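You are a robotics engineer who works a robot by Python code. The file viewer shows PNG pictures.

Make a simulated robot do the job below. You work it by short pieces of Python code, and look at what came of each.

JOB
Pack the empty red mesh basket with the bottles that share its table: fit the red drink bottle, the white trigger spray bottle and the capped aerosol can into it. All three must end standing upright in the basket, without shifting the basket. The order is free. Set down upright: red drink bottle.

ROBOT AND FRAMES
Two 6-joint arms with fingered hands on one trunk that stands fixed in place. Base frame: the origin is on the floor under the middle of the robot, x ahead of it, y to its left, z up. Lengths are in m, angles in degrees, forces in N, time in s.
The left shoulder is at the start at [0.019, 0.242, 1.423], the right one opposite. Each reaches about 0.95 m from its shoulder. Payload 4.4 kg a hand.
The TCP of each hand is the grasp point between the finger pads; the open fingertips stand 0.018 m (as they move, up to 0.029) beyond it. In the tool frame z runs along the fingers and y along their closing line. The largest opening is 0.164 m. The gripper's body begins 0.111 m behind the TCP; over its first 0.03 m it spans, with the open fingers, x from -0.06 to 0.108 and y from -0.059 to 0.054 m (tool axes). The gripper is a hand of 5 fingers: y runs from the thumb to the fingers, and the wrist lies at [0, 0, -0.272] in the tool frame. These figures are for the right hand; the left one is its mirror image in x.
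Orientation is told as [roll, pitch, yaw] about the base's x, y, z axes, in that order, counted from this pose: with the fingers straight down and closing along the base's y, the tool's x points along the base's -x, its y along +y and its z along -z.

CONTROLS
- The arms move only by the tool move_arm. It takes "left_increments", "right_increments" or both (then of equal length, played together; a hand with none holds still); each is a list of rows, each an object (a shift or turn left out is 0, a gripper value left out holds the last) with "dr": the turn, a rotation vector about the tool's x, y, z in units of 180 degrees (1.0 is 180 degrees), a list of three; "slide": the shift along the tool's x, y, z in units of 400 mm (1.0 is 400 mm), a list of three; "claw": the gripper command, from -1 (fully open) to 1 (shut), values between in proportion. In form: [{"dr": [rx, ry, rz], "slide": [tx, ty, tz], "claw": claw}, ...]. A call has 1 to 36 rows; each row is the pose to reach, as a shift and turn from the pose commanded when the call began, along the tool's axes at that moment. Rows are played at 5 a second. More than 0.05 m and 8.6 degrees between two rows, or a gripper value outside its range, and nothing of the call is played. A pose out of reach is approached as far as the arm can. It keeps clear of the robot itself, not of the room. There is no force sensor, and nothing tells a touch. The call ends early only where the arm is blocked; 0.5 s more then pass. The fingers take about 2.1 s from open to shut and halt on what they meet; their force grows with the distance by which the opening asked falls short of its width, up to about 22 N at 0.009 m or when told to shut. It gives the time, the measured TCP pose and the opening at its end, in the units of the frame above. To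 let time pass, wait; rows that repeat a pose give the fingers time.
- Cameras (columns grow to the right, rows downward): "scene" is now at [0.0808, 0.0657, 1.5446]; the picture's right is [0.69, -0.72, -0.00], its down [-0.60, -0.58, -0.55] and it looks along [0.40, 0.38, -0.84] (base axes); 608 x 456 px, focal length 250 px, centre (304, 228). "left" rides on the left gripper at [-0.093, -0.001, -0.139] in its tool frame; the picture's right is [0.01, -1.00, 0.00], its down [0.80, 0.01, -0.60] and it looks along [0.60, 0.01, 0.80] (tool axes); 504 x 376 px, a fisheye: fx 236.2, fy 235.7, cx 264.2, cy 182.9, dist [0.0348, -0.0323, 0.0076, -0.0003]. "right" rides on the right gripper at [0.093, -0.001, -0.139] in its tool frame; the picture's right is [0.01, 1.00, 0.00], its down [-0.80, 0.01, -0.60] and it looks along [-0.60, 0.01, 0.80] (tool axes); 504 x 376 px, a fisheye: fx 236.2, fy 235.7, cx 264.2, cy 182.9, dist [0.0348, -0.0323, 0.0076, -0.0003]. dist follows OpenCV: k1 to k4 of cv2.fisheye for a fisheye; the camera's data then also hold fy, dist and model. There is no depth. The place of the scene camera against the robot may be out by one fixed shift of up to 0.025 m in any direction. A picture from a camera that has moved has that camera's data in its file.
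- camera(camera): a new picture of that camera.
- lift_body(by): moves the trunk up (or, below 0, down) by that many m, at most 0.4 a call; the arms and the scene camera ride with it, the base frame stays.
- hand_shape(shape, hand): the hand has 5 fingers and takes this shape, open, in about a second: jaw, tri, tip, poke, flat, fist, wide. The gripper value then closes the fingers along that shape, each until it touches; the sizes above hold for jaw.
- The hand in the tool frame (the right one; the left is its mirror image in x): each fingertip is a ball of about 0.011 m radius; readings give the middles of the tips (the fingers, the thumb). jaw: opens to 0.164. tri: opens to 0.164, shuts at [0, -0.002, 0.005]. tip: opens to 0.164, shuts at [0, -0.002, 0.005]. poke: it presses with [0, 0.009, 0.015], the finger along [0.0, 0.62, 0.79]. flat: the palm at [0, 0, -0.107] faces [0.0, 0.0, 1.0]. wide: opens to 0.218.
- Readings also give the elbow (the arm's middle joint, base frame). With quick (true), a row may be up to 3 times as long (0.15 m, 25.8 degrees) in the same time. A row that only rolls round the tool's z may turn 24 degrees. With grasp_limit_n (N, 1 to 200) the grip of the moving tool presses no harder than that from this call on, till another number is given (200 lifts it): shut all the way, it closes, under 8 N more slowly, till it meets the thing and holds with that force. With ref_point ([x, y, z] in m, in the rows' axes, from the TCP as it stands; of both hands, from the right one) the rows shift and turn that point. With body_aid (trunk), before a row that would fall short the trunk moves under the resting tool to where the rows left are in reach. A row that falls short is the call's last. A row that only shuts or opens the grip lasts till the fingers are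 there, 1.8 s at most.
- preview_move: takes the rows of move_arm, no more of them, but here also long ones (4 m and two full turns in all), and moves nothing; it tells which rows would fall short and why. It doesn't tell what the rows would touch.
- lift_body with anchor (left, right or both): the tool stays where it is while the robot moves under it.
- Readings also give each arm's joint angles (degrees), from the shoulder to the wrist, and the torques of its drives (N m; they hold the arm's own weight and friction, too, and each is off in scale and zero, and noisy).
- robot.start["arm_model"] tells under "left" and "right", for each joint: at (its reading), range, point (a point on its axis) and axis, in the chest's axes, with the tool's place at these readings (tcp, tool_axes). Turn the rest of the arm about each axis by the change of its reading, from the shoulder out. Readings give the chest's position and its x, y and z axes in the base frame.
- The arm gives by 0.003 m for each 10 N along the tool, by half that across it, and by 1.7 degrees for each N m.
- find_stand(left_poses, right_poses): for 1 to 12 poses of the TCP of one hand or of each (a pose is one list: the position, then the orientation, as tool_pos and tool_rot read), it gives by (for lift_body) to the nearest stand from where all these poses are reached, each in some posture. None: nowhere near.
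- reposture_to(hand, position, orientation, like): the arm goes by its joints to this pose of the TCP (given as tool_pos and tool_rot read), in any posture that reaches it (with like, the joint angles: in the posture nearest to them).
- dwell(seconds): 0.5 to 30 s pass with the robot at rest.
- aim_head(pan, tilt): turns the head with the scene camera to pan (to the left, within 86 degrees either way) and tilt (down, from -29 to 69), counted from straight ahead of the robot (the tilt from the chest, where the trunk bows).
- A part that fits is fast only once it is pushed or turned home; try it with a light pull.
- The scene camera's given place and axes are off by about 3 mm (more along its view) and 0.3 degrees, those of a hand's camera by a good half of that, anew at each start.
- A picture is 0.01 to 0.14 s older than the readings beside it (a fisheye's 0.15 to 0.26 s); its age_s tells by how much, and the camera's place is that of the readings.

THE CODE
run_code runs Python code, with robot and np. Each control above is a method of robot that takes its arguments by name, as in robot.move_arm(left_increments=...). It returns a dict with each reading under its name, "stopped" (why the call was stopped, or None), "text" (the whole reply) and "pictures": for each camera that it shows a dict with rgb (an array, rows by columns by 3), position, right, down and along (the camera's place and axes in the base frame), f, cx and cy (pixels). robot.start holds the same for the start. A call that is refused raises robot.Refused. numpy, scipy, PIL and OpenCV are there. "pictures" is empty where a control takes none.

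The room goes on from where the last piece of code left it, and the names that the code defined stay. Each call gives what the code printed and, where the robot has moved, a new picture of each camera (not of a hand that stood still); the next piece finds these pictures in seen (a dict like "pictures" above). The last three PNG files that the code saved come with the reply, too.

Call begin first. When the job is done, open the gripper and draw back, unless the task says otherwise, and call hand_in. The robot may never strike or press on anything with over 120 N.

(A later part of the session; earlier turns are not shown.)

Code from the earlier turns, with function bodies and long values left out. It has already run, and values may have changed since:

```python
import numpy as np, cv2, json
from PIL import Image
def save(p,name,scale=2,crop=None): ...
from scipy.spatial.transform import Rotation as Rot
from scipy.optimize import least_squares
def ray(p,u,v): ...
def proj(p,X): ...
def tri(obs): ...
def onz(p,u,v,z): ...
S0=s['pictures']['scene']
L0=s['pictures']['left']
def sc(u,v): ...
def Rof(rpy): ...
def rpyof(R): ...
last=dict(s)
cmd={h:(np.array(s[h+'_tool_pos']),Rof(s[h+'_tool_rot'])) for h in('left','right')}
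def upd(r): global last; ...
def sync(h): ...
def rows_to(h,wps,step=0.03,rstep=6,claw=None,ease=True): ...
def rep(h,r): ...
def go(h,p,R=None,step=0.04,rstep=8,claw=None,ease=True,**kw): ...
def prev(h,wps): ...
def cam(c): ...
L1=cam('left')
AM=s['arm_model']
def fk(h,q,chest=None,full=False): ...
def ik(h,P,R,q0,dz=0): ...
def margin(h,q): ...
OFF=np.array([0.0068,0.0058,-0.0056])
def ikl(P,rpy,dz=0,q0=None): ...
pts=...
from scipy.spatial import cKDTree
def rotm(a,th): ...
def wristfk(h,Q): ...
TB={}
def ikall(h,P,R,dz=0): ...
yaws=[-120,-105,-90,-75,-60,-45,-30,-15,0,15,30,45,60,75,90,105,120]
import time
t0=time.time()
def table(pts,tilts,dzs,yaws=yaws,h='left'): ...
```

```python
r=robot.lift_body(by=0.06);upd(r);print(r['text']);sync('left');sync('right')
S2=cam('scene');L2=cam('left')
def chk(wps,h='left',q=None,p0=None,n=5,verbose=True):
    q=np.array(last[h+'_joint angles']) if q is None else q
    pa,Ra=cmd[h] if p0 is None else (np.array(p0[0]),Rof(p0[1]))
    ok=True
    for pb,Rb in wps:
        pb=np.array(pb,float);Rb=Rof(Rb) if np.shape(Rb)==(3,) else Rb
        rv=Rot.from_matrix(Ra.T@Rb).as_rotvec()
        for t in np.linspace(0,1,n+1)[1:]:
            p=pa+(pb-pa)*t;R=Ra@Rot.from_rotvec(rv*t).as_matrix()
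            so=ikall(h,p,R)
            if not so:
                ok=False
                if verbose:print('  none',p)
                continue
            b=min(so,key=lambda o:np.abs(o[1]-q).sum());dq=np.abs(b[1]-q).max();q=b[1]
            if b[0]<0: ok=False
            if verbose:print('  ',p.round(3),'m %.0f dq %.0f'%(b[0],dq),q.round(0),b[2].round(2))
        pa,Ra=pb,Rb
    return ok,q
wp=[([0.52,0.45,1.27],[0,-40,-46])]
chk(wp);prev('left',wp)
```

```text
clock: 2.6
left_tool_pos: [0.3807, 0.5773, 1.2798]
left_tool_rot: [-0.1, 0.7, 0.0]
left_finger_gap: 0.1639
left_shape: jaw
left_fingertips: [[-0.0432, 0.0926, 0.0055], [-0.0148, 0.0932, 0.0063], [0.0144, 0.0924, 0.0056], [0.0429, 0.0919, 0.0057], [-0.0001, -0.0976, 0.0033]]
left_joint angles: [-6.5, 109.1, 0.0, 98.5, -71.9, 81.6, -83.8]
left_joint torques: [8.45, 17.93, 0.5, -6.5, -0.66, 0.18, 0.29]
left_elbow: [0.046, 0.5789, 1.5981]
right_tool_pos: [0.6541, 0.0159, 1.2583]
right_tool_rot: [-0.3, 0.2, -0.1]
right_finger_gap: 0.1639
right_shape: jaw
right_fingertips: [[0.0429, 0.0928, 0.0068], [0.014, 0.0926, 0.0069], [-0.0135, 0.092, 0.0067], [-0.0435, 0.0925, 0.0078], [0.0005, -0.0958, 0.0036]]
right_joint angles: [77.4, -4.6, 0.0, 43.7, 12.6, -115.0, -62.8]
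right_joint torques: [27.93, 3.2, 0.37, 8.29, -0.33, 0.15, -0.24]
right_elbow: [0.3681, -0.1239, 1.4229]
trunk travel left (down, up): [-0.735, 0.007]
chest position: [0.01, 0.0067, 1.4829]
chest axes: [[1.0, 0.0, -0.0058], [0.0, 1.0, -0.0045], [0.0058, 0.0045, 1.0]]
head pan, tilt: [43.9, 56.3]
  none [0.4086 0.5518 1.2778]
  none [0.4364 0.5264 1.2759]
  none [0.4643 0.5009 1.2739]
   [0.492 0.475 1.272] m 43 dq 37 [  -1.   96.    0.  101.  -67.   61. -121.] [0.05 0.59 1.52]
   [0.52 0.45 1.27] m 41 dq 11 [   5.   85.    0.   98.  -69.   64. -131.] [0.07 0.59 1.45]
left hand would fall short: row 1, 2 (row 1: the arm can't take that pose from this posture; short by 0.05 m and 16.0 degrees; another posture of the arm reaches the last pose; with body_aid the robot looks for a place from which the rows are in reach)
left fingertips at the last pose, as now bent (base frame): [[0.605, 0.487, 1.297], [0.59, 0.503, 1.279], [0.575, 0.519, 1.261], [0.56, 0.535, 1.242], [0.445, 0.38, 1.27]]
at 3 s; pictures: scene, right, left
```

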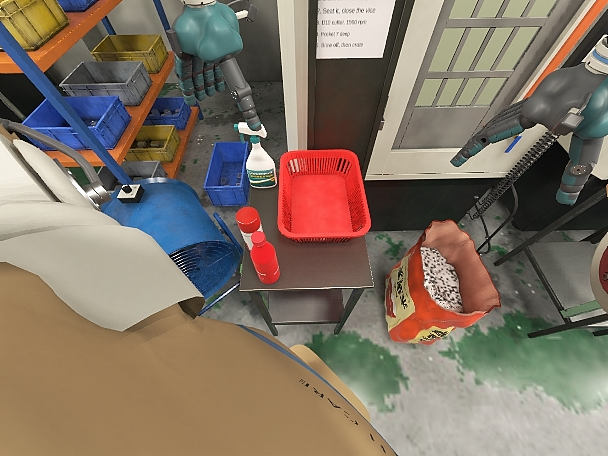

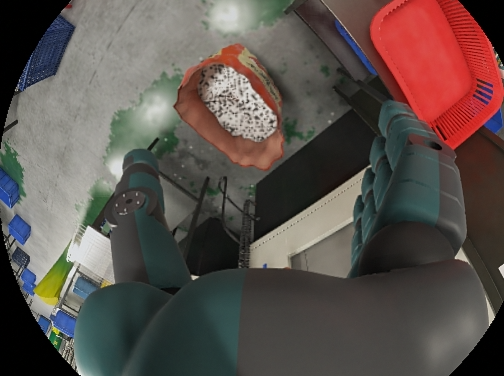

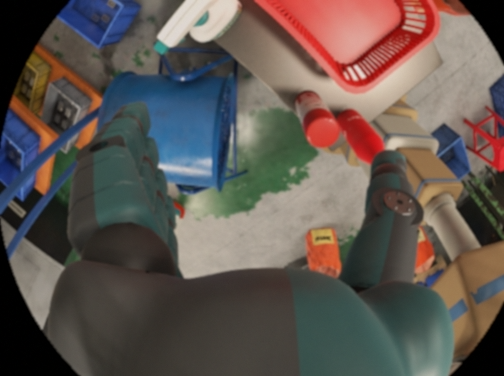

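```python
wp=[([0.45,0.56,1.26],[0,-5,-10]),([0.54,0.48,1.27],[0,-25,-35]),([0.55,0.44,1.27],[0,-45,-46])]
chk(wp,n=3);prev('left',wp)
```

```text
[0.404 0.572 1.273] m 19 dq 16 [  8.  93.   0.  98. -86.  96. -83.] [0.07 0.59 1.51]
   [0.427 0.566 1.267] m 14 dq 7 [ 14.  85.   0.  96. -93. 101. -86.] [0.09 0.59 1.47]
   [0.45 0.56 1.26] m 12 dq 6 [ 18.  80.   0.  95. -98. 103. -89.] [0.11 0.59 1.44]
   [0.48  0.533 1.263] m 17 dq 6 [ 19.  78.   0.  96. -96.  98. -96.] [0.11 0.58 1.43]
   [0.51  0.507 1.267] m 22 dq 7 [  20.   76.    0.   96.  -96.   93. -103.] [0.12 0.58 1.42]
   [0.54 0.48 1.27] m 26 dq 8 [  22.   72.    0.   94.  -95.   89. -112.] [0.13 0.57 1.4 ]
   [0.543 0.467 1.27 ] m 35 dq 9 [  18.   75.    0.   95.  -87.   80. -117.] [0.11 0.58 1.41]
   [0.547 0.453 1.27 ] m 43 dq 8 [  13.   77.    0.   95.  -80.   72. -124.] [0.1  0.58 1.42]
   [0.55 0.44 1.27] m 40 dq 8 [  10.   77.    0.   95.  -73.   66. -132.] [0.09 0.58 1.41]
every row is in reach
left fingertips at the last pose, as now bent (base frame): [[0.634, 0.479, 1.301], [0.62, 0.494, 1.28], [0.606, 0.508, 1.26], [0.592, 0.523, 1.24], [0.475, 0.37, 1.271]]
at 3 s; pictures: scene
```

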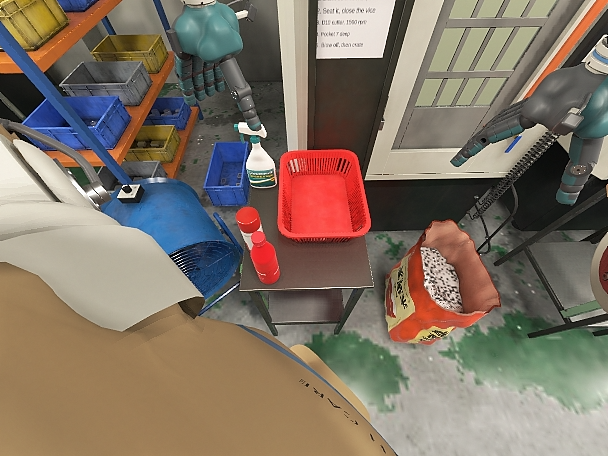

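```python
V=[]
for p,R in wp:
    go('left',p,R);V.append(cam('left'))
S3=cam('scene')
for i,v in enumerate(V): save(v,'abc'[i]+'.png',2)
```

```text
left t 4.6 pos [0.4426, 0.5583, 1.2637] rot [0.2, -5.1, -10.2] gap 0.1639 stopped None
   q [15.5, 83.0, 0.0, 96.7, -95.2, 100.1, -88.7] elbow [0.0963, 0.5867, 1.4548] tq [11.93, 18.25, 0.48, -2.51, -0.62, 0.03, 0.34]
!! 0.00844630096551151 clock: 4.6
left_tool_pos: [0.4426, 0.5583, 1.2637]
left_tool_rot: [0.2, -5.1, -10.2]
left_finger_gap: 0.1639
left_shape: jaw
left_fingertips: [[-0.0432, 0.0926, 0.0055], [-0.0148, 0.0932, 0.0063], [0.0144, 0.0924, 0.0056], [0.0429, 0.0919, 0.0057], [-0.0001, -0.0976, 0.0033]]
left_joint angles: [15.5, 83.0, 0.0, 96.7, -95.2, 100.1, -88.7]
left_joint torques: [11.93, 18.25, 0.48, -2.51, -0.62, 0.03, 0.34]
left_elbow: [0.0963, 0.5867, 1.4548]
right_tool_pos: [0.6535, 0.0158, 1.2573]
right_tool_rot: [-0.2, 0.2, -0.2]
right_finger_gap: 0.1639
right_shape: jaw
right_fingertips: [[0.0429, 0.0928, 0.
left t 6.4 pos [0.5408, 0.4792, 1.2708] rot [0.2, -25.4, -35.1] gap 0.1639 stopped None
   q [21.2, 73.4, 0.0, 95.1, -94.3, 87.6, -111.6] elbow [0.1279, 0.5755, 1.4065] tq [13.98, 16.75, 0.18, -0.97, -0.25, -0.91, 0.27]
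left t 8.6 pos [0.5511, 0.4412, 1.2702] rot [0.4, -45.1, -46.2] gap 0.1639 stopped None
   q [9.6, 77.6, 0.0, 94.8, -72.7, 64.6, -132.6] elbow [0.0834, 0.5861, 1.4172] tq [11.74, 16.96, 0.51, -0.72, 0.59, -1.18, 0.11]
at 9 s; pictures: scene, left, a.png, b.png, c.png
```

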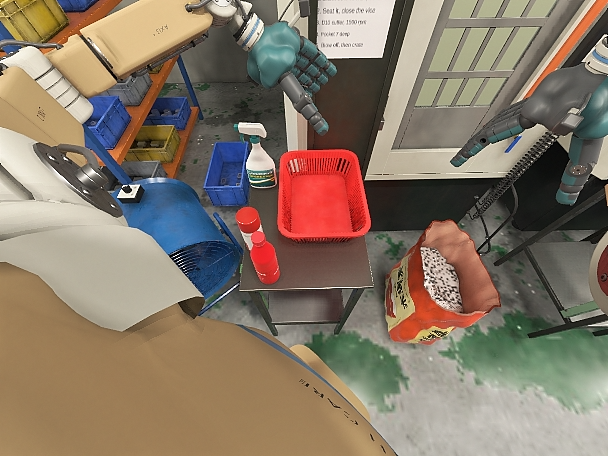

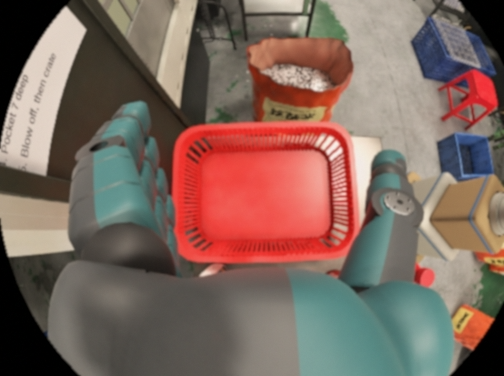

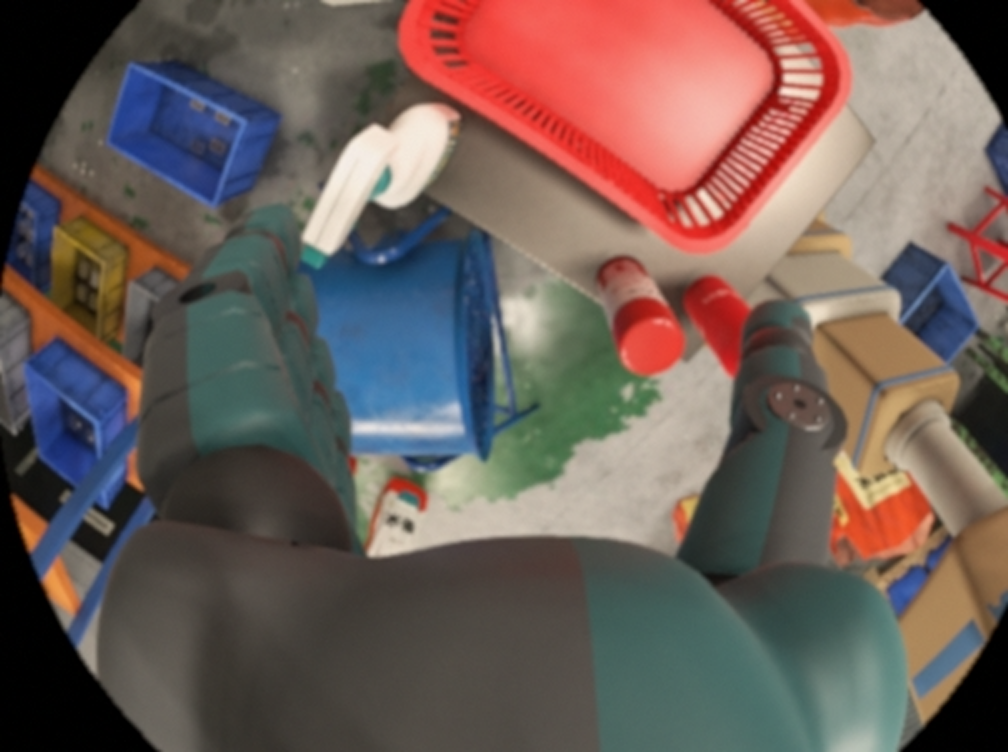

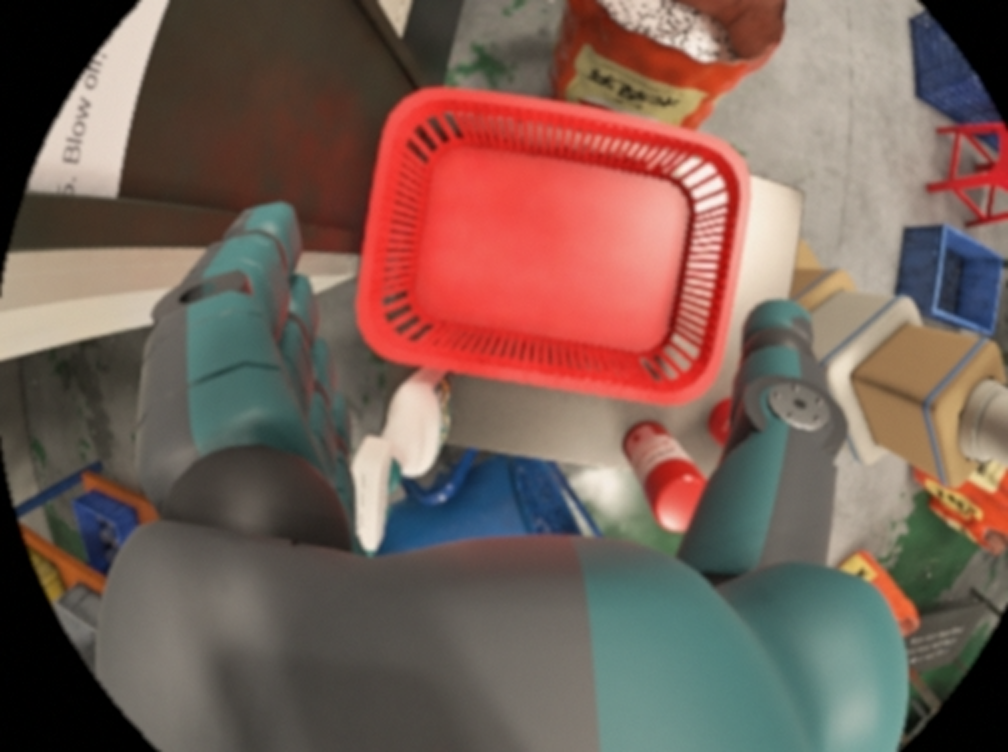

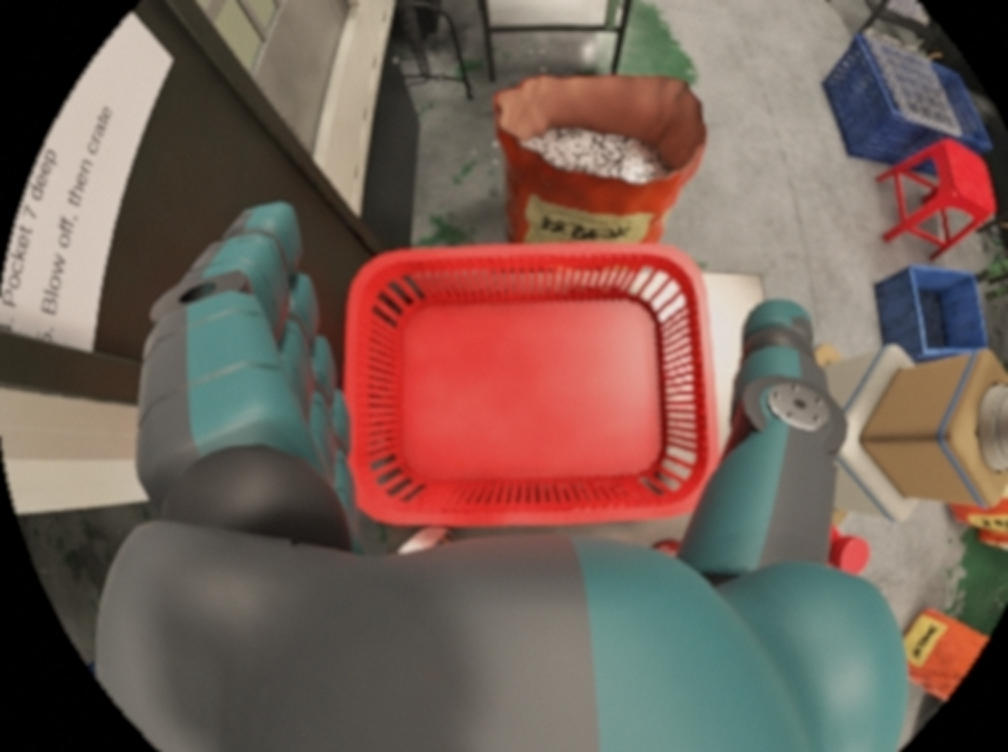

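```python
def h2(p,u,v,k=2,o=(0,0)): return (p,o[0]+(u+.5)/k-.5,o[1]+(v+.5)/k-.5)
F={'tNR':[h2(L0,958,155),h2(L1,913,138),h2(V[0],875,143),h2(V[1],804,192),h2(V[2],763,277)],
'cantop':[h2(L0,692,360),h2(L1,662,298),h2(V[0],652,347)],
'bottop':[h2(L0,852,458),h2(V[2],852,553)],
'noz':[h2(L0,175,152),h2(L1,275,122),h2(V[0],311,261)]}
for k,o in F.items(): print(k,tri(o))
save(S3,'a.png',6,(220,110,390,300))
save(V[0],'b.png',4,(130,0,450,200))
save(V[1],'c.png',4,(160,30,420,290))
```

```text
tNR (array([0.444 , 0.0885, 0.847 ]), [0.0027, 0.001, 0.0024, 0.0018, 0.003])
cantop (array([0.2879, 0.4706, 1.0229]), [0.0007, 0.0012, 0.0008])
bottop (array([0.2523, 0.3576, 1.089 ]), [0.001, 0.001])
noz (array([0.4553, 0.7132, 1.1125]), [0.0001, 0.0002, 0.0002])
at 9 s; pictures: a.png, b.png, c.png
```

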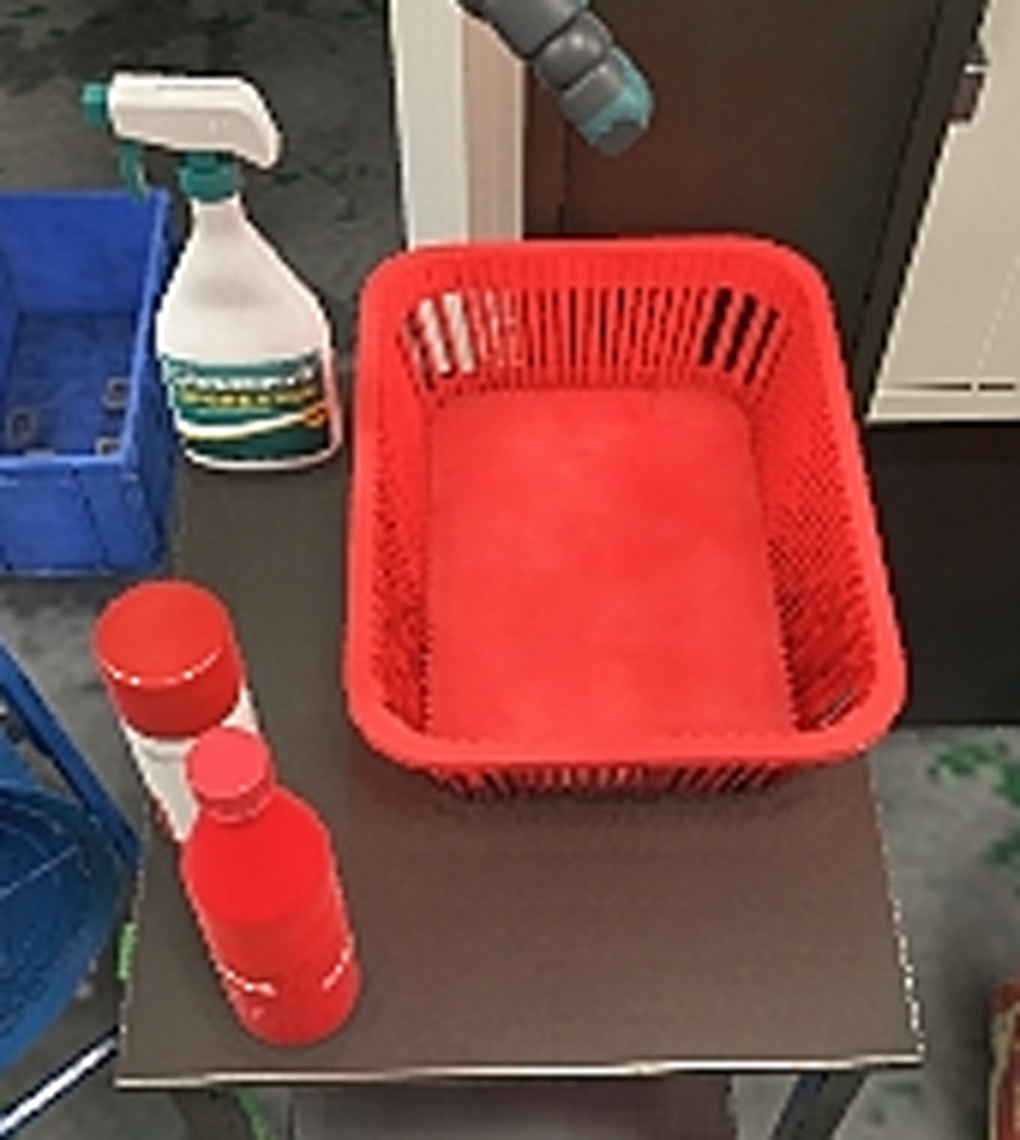

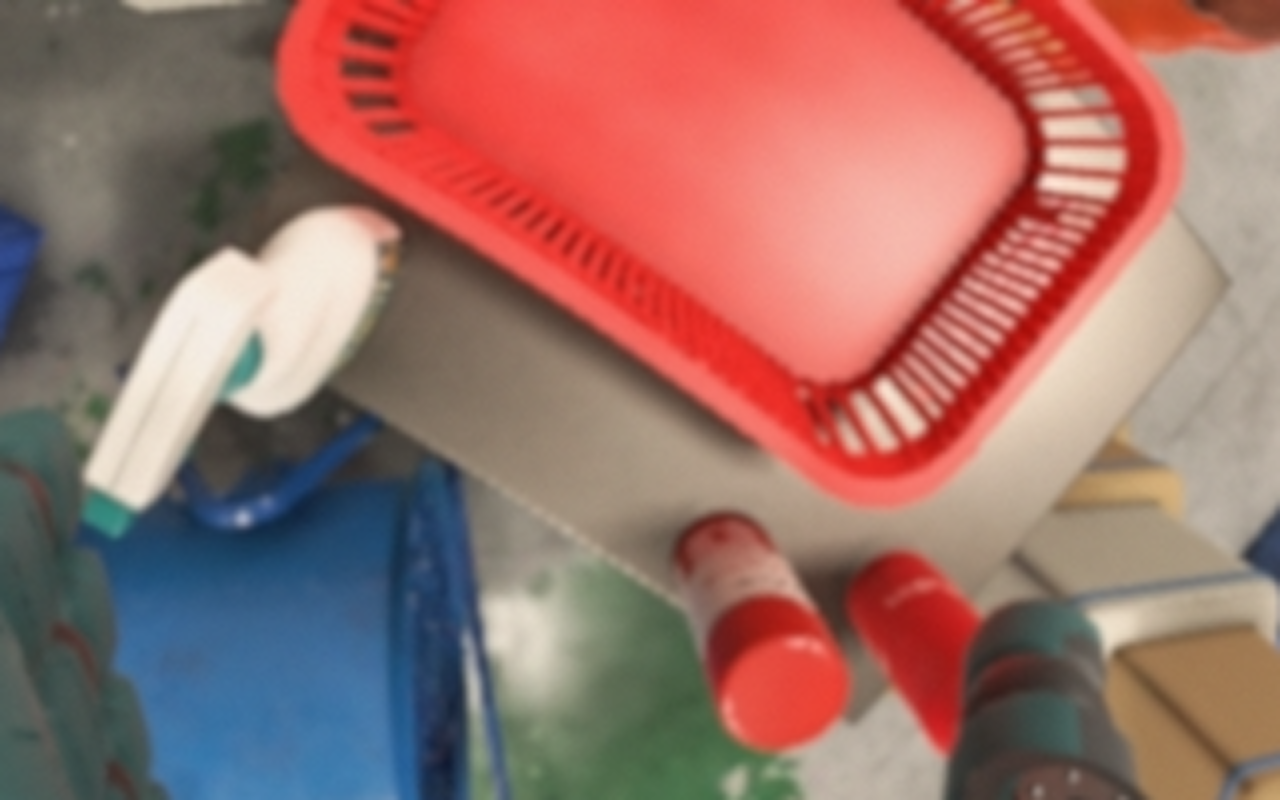

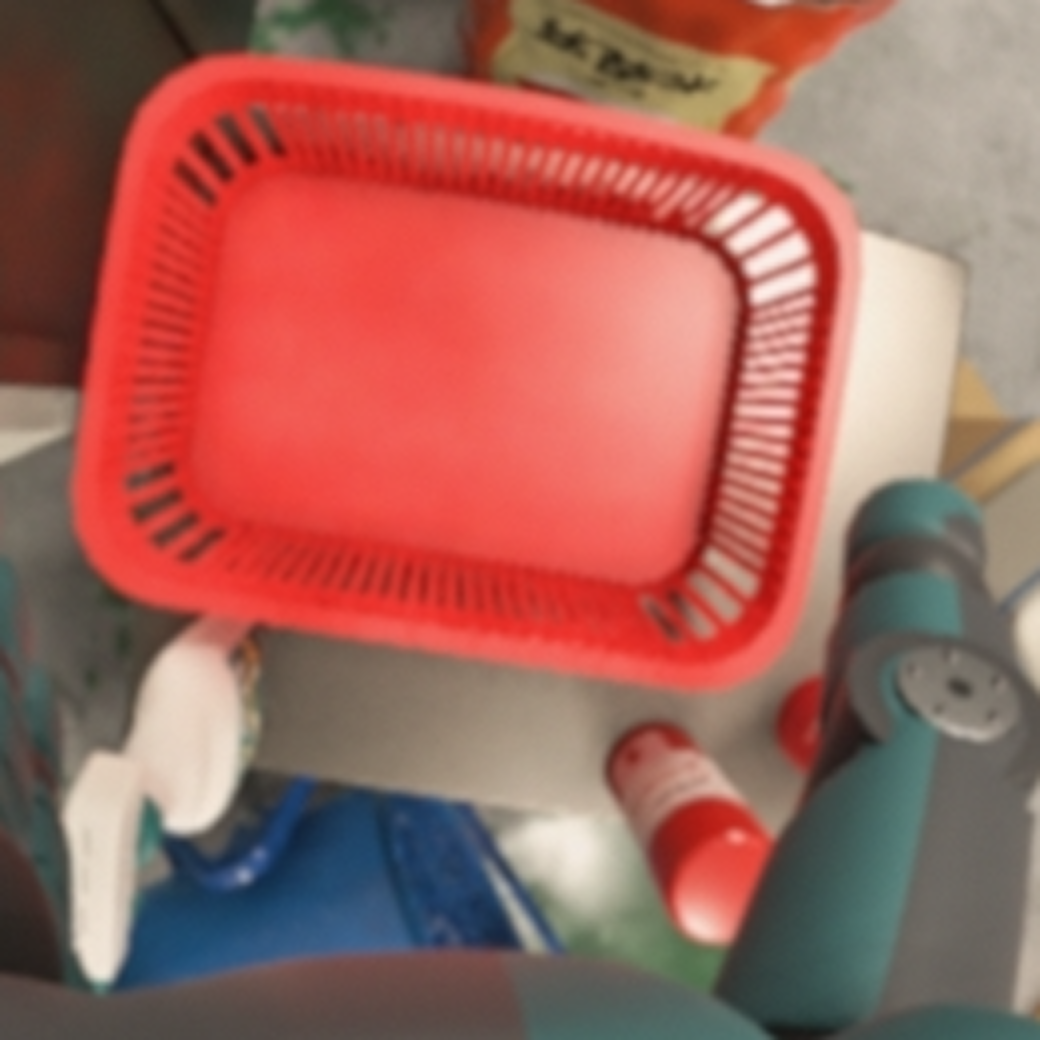

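```python
def s3(u,v): return h2(S3,u,v,6,(220,110))
def s0(u,v): return h2(S0,u,v,4,(180,80))
FS={'tNR':[s3(923,1060),s0(795,797)],'cantop':[s3(160,632),s0(252,487)],'bottop':[s3(226,766),s0(295,570)],'noz':[s3(84,104)]}
keys=list(F)
def shifted(p,d): q=dict(p);q['position']=p['position']+d;return q
def res(x):
    r=[]
    for i,k in enumerate(keys):
        X=x[3+3*i:6+3*i]
        for p,u,v in F[k]: r+=list(proj(p,X)[0]-[u,v])
        for p,u,v in FS[k]: r+=list(proj(shifted(p,x[:3]),X)[0]-[u,v])
    return np.array(r)
x0=np.r_[0,0,0,np.concatenate([tri(F[k])[0] for k in keys])]
o=least_squares(res,x0);SOFF=o.x[:3];print('soff',SOFF,'rms',np.sqrt(np.mean(o.fun**2)));print(dict(zip(keys,o.x[3:].reshape(-1,3))))
def fix(p): return shifted(p,SOFF)
S3f=fix(S3);S0f=fix(S0)
def s3(u,v): return h2(S3f,u,v,6,(220,110))
print('tNL',onz(*s3(117,1083),0.847),'tNR',onz(*s3(923,1060),0.847))
# rim fit
def rrect(c,ang,a,b,r,z,n=400):
    P=[]
    for sx,sy,a0 in((1,1,0),(-1,1,90),(-1,-1,180),(1,-1,270)):
        t=np.radians(np.linspace(a0,a0+90,12));P.append(np.c_[sx*(a-r)+r*np.cos(t),sy*(b-r)+r*np.sin(t)])
    P=np.concatenate(P);P=np.r_[P,P[:1]];d=np.r_[0,np.cumsum(np.linalg.norm(np.diff(P,axis=0),axis=1))];t=np.linspace(0,d[-1],n)
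    P=np.c_[np.interp(t,d,P[:,0]),np.interp(t,d,P[:,1])]
    ca,sa=np.cos(ang),np.sin(ang)
    return np.c_[c[0]+ca*P[:,0]-sa*P[:,1],c[1]+sa*P[:,0]+ca*P[:,1],np.full(n,z)]
def v0(u,v): return h2(V[0],u,v,4,(130,0))
def v1(u,v): return h2(V[1],u,v,4,(160,30))
def v2(u,v): return h2(V[2],u,v)
rim=[s3(*x) for x in[(500,241),(650,238),(770,239),(822,275),(848,380),(880,520),(907,680),(880,742),(700,764),(550,767),(420,765),(362,730),(344,660),(351,480),(357,320),(385,260)]]+\
[v1(*x) for x in[(240,55),(400,73),(600,107),(780,150),(845,195),(859,260),(843,430),(808,600),(770,670),(700,689),(500,661),(300,627),(150,603),(90,555),(73,490),(88,330),(120,150),(160,80)]]+\
[v0(*x) for x in[(277,70),(300,135),(450,233),(650,368),(820,486),(880,506),(940,482),(1060,350),(1165,220),(1185,150),(1160,80)]]+\
[v2(*x) for x in[(450,245),(600,244),(690,256),(711,320),(718,400),(600,523),(450,526),(370,515),(346,330),(365,265)]]
def rimres(x,obs):
    P=rrect(x[:2],x[2],x[3],x[4],x[5],x[6],1500);r=[];c={}
    for p,u,v in obs:
        if id(p) not in c:c[id(p)]=proj(p,P)
        Q=c[id(p)];i=np.argmin(np.linalg.norm(Q[:-1]-[u,v],axis=1));t=Q[i+1]-Q[i];t/=np.linalg.norm(t)
        r.append(t[0]*(v-Q[i][1])-t[1]*(u-Q[i][0]))
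    return np.array(r)
o=least_squares(rimres,[.53,.42,.77,.19,.14,.04,.955],args=(rim,),diff_step=1e-3);RIM=o.x;print('rim',RIM,np.degrees(RIM[2]),np.sqrt(np.mean(o.fun**2)))
flo=[s3(*x) for x in[(500,388),(650,386),(740,398),(765,520),(790,700),(430,450),(428,600),(428,720)]]+\
[v1(*x) for x in[(300,176),(450,195),(600,219),(700,240),(740,290),(725,420),(698,550),(640,584),(450,560),(260,532),(195,490),(210,300),(235,200)]]+\
[v2(*x) for x in[(450,302),(600,299),(652,312),(663,380),(662,440),(600,476),(470,480),(404,400),(404,340)]]+[v0(*x) for x in[(1028,140),(960,250),(880,355),(900,15),(405,70)]]
o=least_squares(rimres,[.53,.42,.77,.14,.1,.03,.86],args=(flo,),diff_step=1e-3);FLO=o.x;print('floor',FLO,np.degrees(FLO[2]),np.sqrt(np.mean(o.fun**2)))
print('head rear',tri([s3(277,150),v0(232,250),v1(112,754)]))
print('head front top',tri([s3(113,76),v0(108,497)]))
```

```text
soff [ 0.0185 -0.0076 -0.0037] rms 0.5038739131013544
{'tNR': array([0.4454, 0.0939, 0.8535]), 'cantop': array([0.2898, 0.4714, 1.0254]), 'bottop': array([0.2485, 0.3559, 1.0864]), 'noz': array([0.4552, 0.7138, 1.1117])}
tNL [0.1505 0.3883 0.847 ] tNR [0.4501 0.0943 0.847 ]
rim [0.5707 0.4272 0.7881 0.2012 0.1497 0.0586 0.9517] 45.157407062047014 0.5588766130942825
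floor [0.5693 0.4269 0.7928 0.1617 0.1106 0.0363 0.8564] 45.424628342262174 0.8667471676516825
head rear (array([0.5299, 0.6497, 1.0756]), [0.0002, 0.0029, 0.0028])
head front top (array([0.4671, 0.6979, 1.1293]), [0.0002, 0.0002])
at 9 s; pictures: none, as the robot has not moved
```

```python
BC=np.array([0.570,0.427]);BA=np.radians(45.2);U=np.array([np.cos(BA),np.sin(BA),0]);Vv=np.array([-np.sin(BA),np.cos(BA),0])
def B(u,v,z): return np.r_[BC,0]+u*U+v*Vv+[0,0,z]
def toB(P): d=np.array(P)-np.r_[BC,0];return np.array([d@U,d@Vv,d[2]])
def onplane(ob,P0,n):
    o,d=ray(*ob);return o+d*((P0-o)@n)/(d@n)
N0=np.array([0.4552,0.7138,1.1117]);ya=np.radians(-42);A=np.array([np.cos(ya),np.sin(ya),0]);Nn=np.array([-A[1],A[0],0])
for n,x in dict(noz=(84,104),topfront=(113,76),toprear=(245,79),rearbot=(276,160),collar=(210,178),neck=(216,210),shL=(157,320),shR=(328,325),baseL=(182,440),baseR=(342,435),trig=(140,197)).items():
    P=onplane(s3(*x),N0,Nn);print(n,P,round((P-N0)@A,4),toB(P))
print('base front',toB(onz(*s3(262,470),0.851)))
print('can',toB([.289,.471,1.024]),'bottle',toB([.249,.356,1.087]))
print('can dia',np.linalg.norm(onz(*s3(94,635),1.024)-onz(*s3(228,628),1.024)),'cap dia',np.linalg.norm(onz(*s3(187,768),1.087)-onz(*s3(266,764),1.087)))
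wp=[([0.55,0.56,1.26],[0,-35,-42]),([0.52,0.66,1.22],[0,-28,-42]),([0.50,0.675,1.18],[0,-28,-42]),([0.50,0.675,1.08],[0,-28,-42])]
chk(wp,n=3);prev('left',wp)
```

```text
noz [0.4552 0.7138 1.111 ] 0.0 [0.1226 0.2835 1.111 ]
topfront [0.4692 0.7012 1.1267] 0.0188 [0.1235 0.2647 1.1267]
toprear [0.52   0.6554 1.1215] 0.0872 [0.1269 0.1964 1.1215]
rearbot [0.5273 0.6489 1.0708] 0.097 [0.1274 0.1866 1.0708]
collar [0.4988 0.6745 1.061 ] 0.0587 [0.1255 0.2249 1.061 ]
neck [0.4987 0.6746 1.0392] 0.0585 [0.1255 0.2251 1.0392]
shL [0.4621 0.7076 0.9599] 0.0093 [0.1231 0.2742 0.9599]
shR [0.5398 0.6377 0.9489] 0.1138 [0.1282 0.1699 0.9489]
baseL [0.4593 0.7101 0.8541] 0.0055 [0.1229 0.278  0.8541]
baseR [0.5395 0.6379 0.8507] 0.1134 [0.1282 0.1703 0.8507]
trig [0.4681 0.7022 1.0506] 0.0174 [0.1235 0.2662 1.0506]
base front [0.0972 0.2226 0.851 ]
can [-0.1668  0.2304  1.024 ] bottle [-0.2766  0.1777  1.087 ]
can dia 0.06371363328930589 cap dia 0.031597766219904115
   [0.55  0.48  1.267] m 37 dq 6 [  12.   78.    0.   89.  -74.   70. -135.] [0.09 0.58 1.42]
   [0.55  0.52  1.263] m 35 dq 6 [  15.   77.    0.   82.  -76.   76. -137.] [0.1  0.58 1.42]
   [0.55 0.56 1.26] m 32 dq 7 [  19.   76.    0.   75.  -81.   81. -140.] [0.12 0.58 1.42]
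   [0.54  0.593 1.247] m 27 dq 6 [  20.   75.    0.   69.  -82.   84. -145.] [0.12 0.58 1.42]
   [0.53  0.627 1.233] m 22 dq 7 [  22.   75.    0.   63.  -85.   87. -150.] [0.13 0.58 1.42]
   [0.52 0.66 1.22] m 16 dq 8 [  25.   73.    0.   55.  -90.   90. -156.] [0.14 0.57 1.41]
   [0.513 0.665 1.207] m 15 dq 2 [  23.   73.    0.   55.  -89.   89. -157.] [0.14 0.57 1.41]
   [0.507 0.67  1.193] m 13 dq 2 [  22.   73.    0.   54.  -88.   88. -159.] [0.13 0.57 1.41]
   [0.5   0.675 1.18 ] m 12 dq 2 [  20.   73.    0.   54.  -88.   87. -160.] [0.13 0.57 1.4 ]
   [0.5   0.675 1.147] m 10 dq 3 [  20.   70.    0.   52.  -89.   85. -162.] [0.13 0.57 1.39]
   [0.5   0.675 1.113] m 7 dq 3 [  20.   67.    0.   49.  -91.   83. -165.] [0.13 0.56 1.37]
   [0.5   0.675 1.08 ] m 4 dq 4 [  20.   64.    0.   45.  -94.   81. -168.] [0.14 0.55 1.36]
every row is in reach
left fingertips at the last pose, as now bent (base frame): [[0.594, 0.718, 1.095], [0.575, 0.735, 1.081], [0.557, 0.751, 1.068], [0.538, 0.768, 1.054], [0.438, 0.603, 1.076]]
at 9 s; pictures: scene
```

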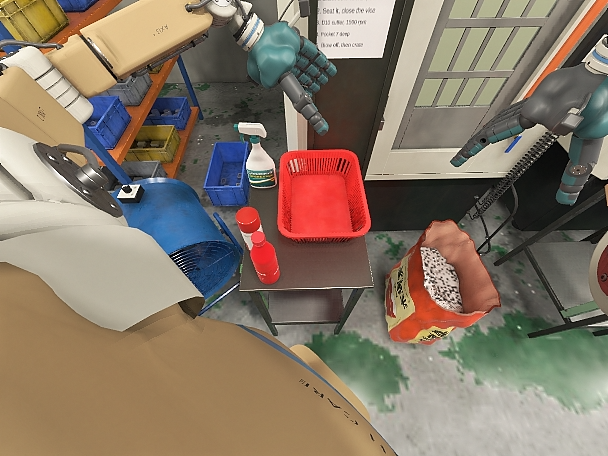

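```python
for tilt in (10,15,20,25):
    print(tilt)
    for P,y in (([0.499,0.675,1.095],-42),([0.499,0.675,1.24],-42),(B(.10,0,1.24),-45),(B(.10,0,1.10),-45)):
        so=[o for o in ikall('left',P,[0,-tilt,y]) if o[1][5]>0]
        print('  ',np.round(P,3),round(so[0][0]),so[0][1].round(0)) if so else print('   none')
def claw(c,n=3,h='left',**kw):
    r=robot.move_arm(**{h+'_increments':[{'claw':c}]*n},**kw);upd(r)
    print('claw',c,'gap',r[h+'_finger_gap'],'stopped',r['stopped'],'tips',r[h+'_fingertips'],'pos',r[h+'_tool_pos']);return r
claw(0.0);claw(0.6);a=cam('left');a2=cam('scene')
claw(-1)
r=robot.hand_shape(shape='tri',hand='left');upd(r);print(r['left_fingertips'])
claw(0.0);claw(0.6);b=cam('left');b2=cam('scene')
save(np.hstack([a['rgb'],b['rgb']]),'a.png',1.5)
save(np.hstack([a2['rgb'][0:150,230:380],b2['rgb'][0:150,230:380]]),'b.png',4)
```

```text
10
   [0.499 0.675 1.095] 16 [  26.   62.    0.   52. -116.   91. -156.]
   [0.499 0.675 1.24 ] 11 [  34.   71.    0.   58. -111.  104. -151.]
   [0.64  0.498 1.24 ] 5 [  54.   47.    0.   56. -135.  110. -142.]
   [0.64  0.498 1.1  ] 19 [  45.   41.    0.   50. -138.   96. -146.]
15
   [0.499 0.675 1.095] 14 [  24.   63.    0.   52. -110.   88. -158.]
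   [0.499 0.675 1.24 ] 15 [  31.   73.    0.   57. -104.  100. -152.]
   [0.64  0.498 1.24 ] 8 [  50.   49.    0.   58. -127.  107. -140.]
   [0.64  0.498 1.1  ] 22 [  42.   43.    0.   53. -131.   93. -146.]
20
   [0.499 0.675 1.095] 11 [  22.   64.    0.   51. -103.   85. -161.]
   [0.499 0.675 1.24 ] 18 [  27.   75.    0.   57.  -97.   97. -153.]
   [0.64  0.498 1.24 ] 12 [  47.   52.    0.   60. -121.  103. -140.]
   [0.64  0.498 1.1  ] 25 [  39.   45.    0.   54. -125.   90. -147.]
25
   [0.499 0.675 1.095] 8 [  20.   65.    0.   49.  -96.   83. -164.]
   [0.499 0.675 1.24 ] 17 [  24.   77.    0.   56.  -89.   93. -155.]
   [0.64  0.498 1.24 ] 16 [  44.   54.    0.   62. -114.   99. -139.]
   [0.64  0.498 1.1  ] 24 [  36.   47.    0.   56. -119.   87. -148.]
claw 0.0 gap 0.081 stopped None tips [[-0.043, 0.0519, 0.0063], [-0.014, 0.0514, 0.0071], [0.0146, 0.0518, 0.0066], [0.0426, 0.0522, 0.0069], [0.0002, -0.055, 0.0035]] pos [0.5512, 0.4409, 1.2699]
claw 0.6 gap 0.0326 stopped None tips [[-0.0432, 0.028, 0.0065], [-0.0143, 0.0283, 0.0066], [0.0136, 0.028, 0.0074], [0.0424, 0.0286, 0.0075], [-0.0003, -0.0315, 0.0025]] pos [0.5512, 0.4409, 1.2699]
claw -1 gap 0.1631 stopped None tips [[-0.043, 0.0929, 0.0058], [-0.0138, 0.0932, 0.0052], [0.0139, 0.0929, 0.006], [0.0435, 0.0929, 0.0058], [-0.0001, -0.0962, 0.0027]] pos [0.5512, 0.4409, 1.2699]
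[[-0.043, 0.0929, 0.0058], [-0.0138, 0.0932, 0.0052], [0.0139, 0.0929, 0.006], [0.0435, 0.0929, 0.0058], [-0.0001, -0.0962, 0.0027]]
claw 0.0 gap 0.082 stopped None tips [[-0.0433, 0.0523, 0.0061], [-0.0143, 0.0513, 0.0063], [0.0137, 0.0514, 0.0054], [0.0436, 0.0521, 0.0051], [-0.0001, -0.0546, 0.0041]] pos [0.5512, 0.4409, 1.2699]
claw 0.6 gap 0.031 stopped None tips [[-0.0437, 0.0282, 0.0075], [-0.0142, 0.0276, 0.0071], [0.0144, 0.0279, 0.0072], [0.0427, 0.0282, 0.0071], [-0.0003, -0.0297, 0.0033]] pos [0.5512, 0.4409, 1.2699]
at 21 s; pictures: scene, left, a.png, b.png
```

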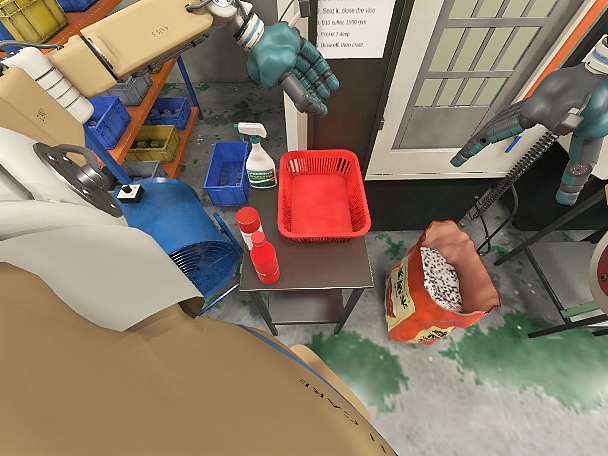

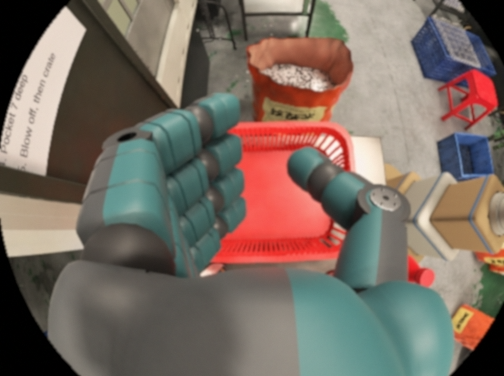

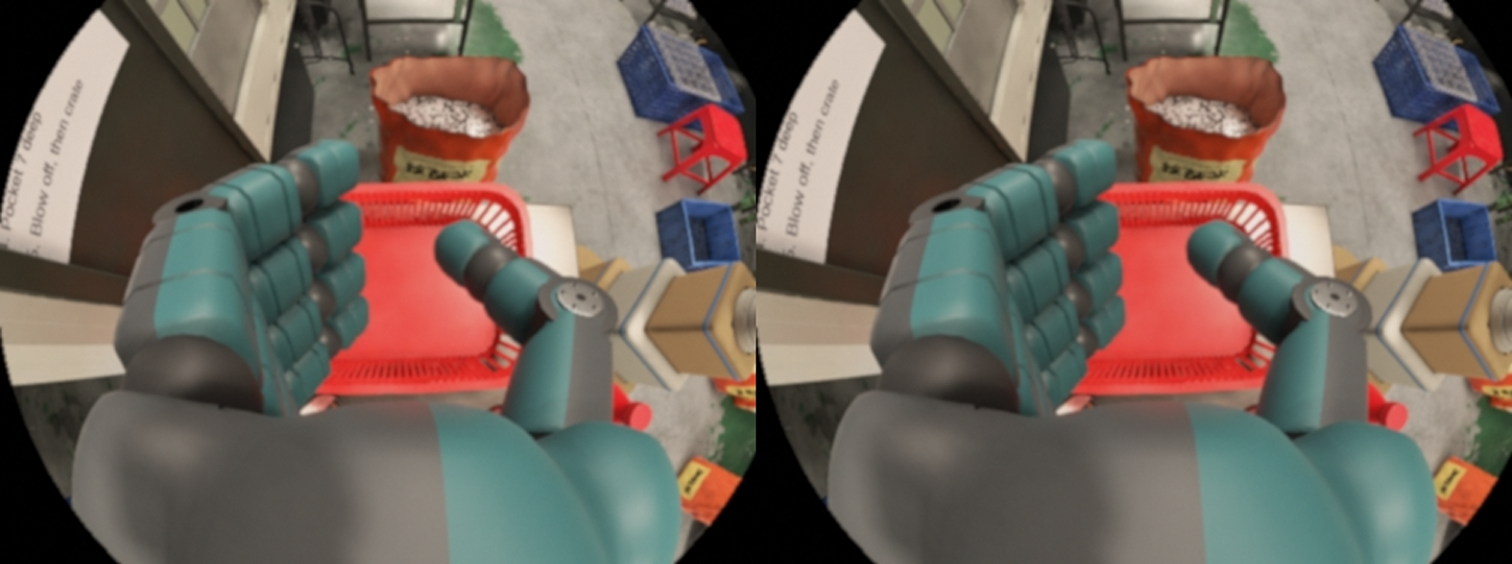

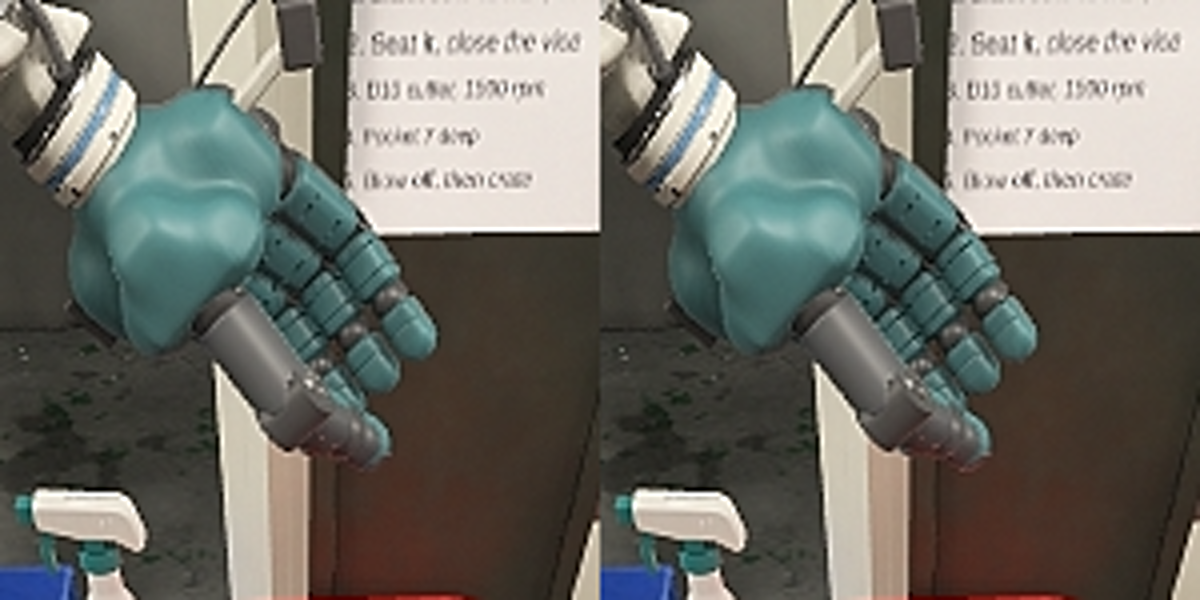

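```python
r=robot.hand_shape(shape='jaw',hand='left');upd(r)
claw(-0.2)
wp=[([0.55,0.56,1.26],[0,-30,-42]),([0.50,0.675,1.24],[0,-18,-42])]
prev('left',wp)
for p,R in wp: go('left',p,R)
H1=cam('left')
go('left',[0.50,0.675,1.18],[0,-18,-42]);H2=cam('left');S4=fix(cam('scene'))
def draw(p,pts=(),lines=(),k=3,crop=None,name='a.png'):
    im=p['rgb'];c=crop or (0,0,im.shape[1],im.shape[0])
    im=cv2.resize(np.ascontiguousarray(im[c[1]:c[3],c[0]:c[2]]),None,fx=k,fy=k,interpolation=cv2.INTER_CUBIC)
    T=lambda X:((proj(p,X)-c[:2]+.5)*k-.5)
    for L in lines: cv2.polylines(im,[T(L).round().astype(np.int32)],False,(0,255,255),1)
    for X in pts: cv2.circle(im,tuple(int(round(a)) for a in T(X)[0]),3,(0,0,255),-1)
    Image.fromarray(im).save(name)
sp=[N0,[0.4692,0.7012,1.1267],[0.52,0.6554,1.1215],[0.5273,0.6489,1.0708]]
draw(H1,sp,k=3,crop=(100,20,440,290),name='a.png');draw(H2,sp,k=3,crop=(100,20,440,290),name='b.png')
```

```text
claw -0.2 gap 0.0985 stopped None tips [[-0.043, 0.0604, 0.007], [-0.0135, 0.0604, 0.0066], [0.0145, 0.0605, 0.0071], [0.0431, 0.0606, 0.0071], [-0.0005, -0.0629, 0.0036]] pos [0.5512, 0.4409, 1.2699]
every row is in reach
left fingertips at the last pose, as now bent (base frame): [[0.573, 0.692, 1.246], [0.552, 0.71, 1.237], [0.532, 0.728, 1.229], [0.512, 0.747, 1.219], [0.46, 0.628, 1.235]]
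left t 25.5 pos [0.5493, 0.5608, 1.2593] rot [0.0, -30.4, -41.9] gap 0.0989 stopped None
   q [22.2, 74.3, 0.0, 75.6, -86.6, 86.2, -137.1] elbow [0.1284, 0.573, 1.4164] tq [13.39, 20.01, -0.13, 0.29, 0.49, -0.8, 0.27]
left t 27.1 pos [0.5003, 0.6772, 1.2392] rot [-0.3, -18.3, -42.0] gap 0.0989 stopped None
   q [28.9, 74.4, 0.0, 56.6, -99.3, 97.8, -153.2] elbow [0.1489, 0.5726, 1.4292] tq [14.24, 20.74, -0.02, 1.18, 0.18, -0.36, 0.4]
left t 28.9 pos [0.5017, 0.677, 1.1803] rot [-0.2, -18.3, -42.0] gap 0.0989 stopped None
   q [25.5, 70.4, 0.0, 55.4, -101.2, 92.7, -155.5] elbow [0.1466, 0.5657, 1.3999] tq [13.58, 20.67, 0.22, 1.33, 0.3, -0.24, 0.33]
at 29 s; pictures: scene, left, a.png, b.png
```

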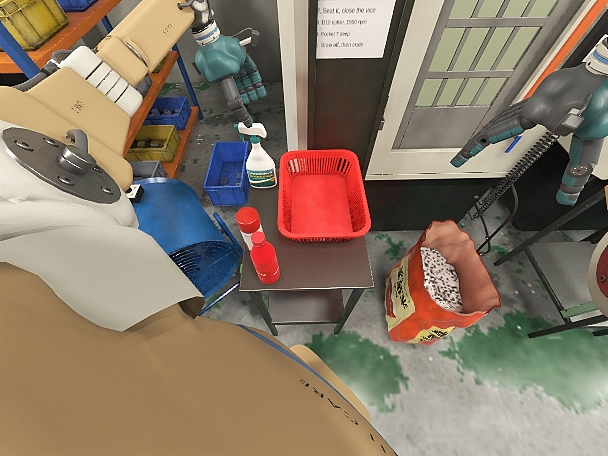

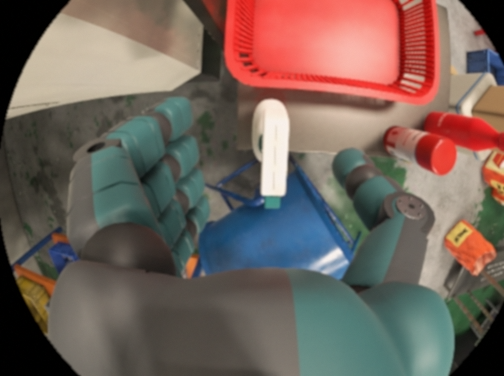

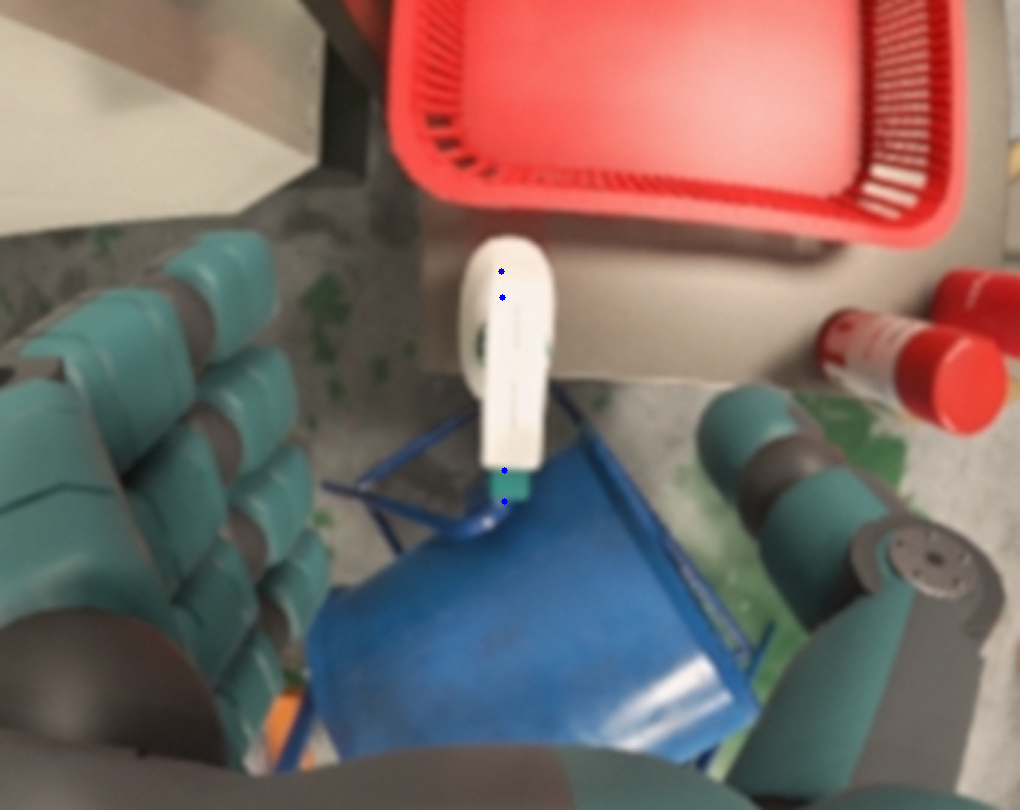

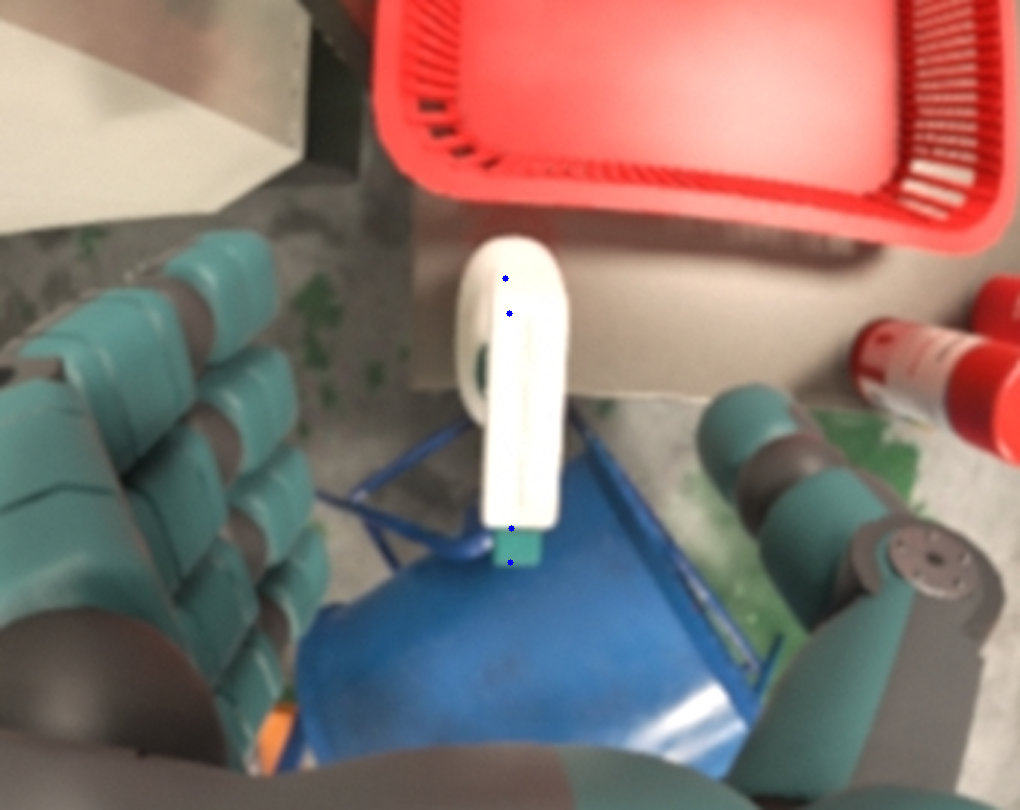

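```python
def hh(p,u,v): return h2(p,u,v,3,(100,20))
f=tri([hh(H2,521,528),hh(H1,512,469),v0(108,497),s3(113,76)]);print(f)
f=onz(*hh(H2,521,527),1.125);rr=onz(*hh(H2,528,330),1.123);print(f,rr,np.degrees(np.arctan2(*(rr-f)[[1,0]])))
print(onz(*hh(H1,512,468),1.125),onz(*hh(H1,517,310),1.123))
print('w',np.linalg.norm(onz(*hh(H2,484,450),1.11)-onz(*hh(H2,562,450),1.11)), onz(*hh(H2,523,450),1.11))
print('body',onz(*hh(H2,457,330),.95),onz(*hh(H2,569,320),.95),onz(*hh(H2,513,236),.95))
print('can',tri(F['cantop']+[hh(H1,970,385),s3(160,632)]))
```

```text
(array([0.4675, 0.6983, 1.1288]), [0.0001, 0.0004, 0.0005, 0.0001])
[0.4667 0.699  1.125 ] [0.5124 0.6544 1.123 ] -44.24062752521122
[0.4672 0.6988 1.125 ] [0.5126 0.6545 1.123 ]
w 0.02635407057454366 [0.4822 0.6833 1.11  ]
body [0.5208 0.6884 0.95  ] [0.4833 0.6395 0.95  ] [0.5379 0.631  0.95  ]
can (array([0.2902, 0.4713, 1.026 ]), [0.0013, 0.0007, 0.0011, 0.0012, 0.0001])
at 29 s; pictures: none, as the robot has not moved
```

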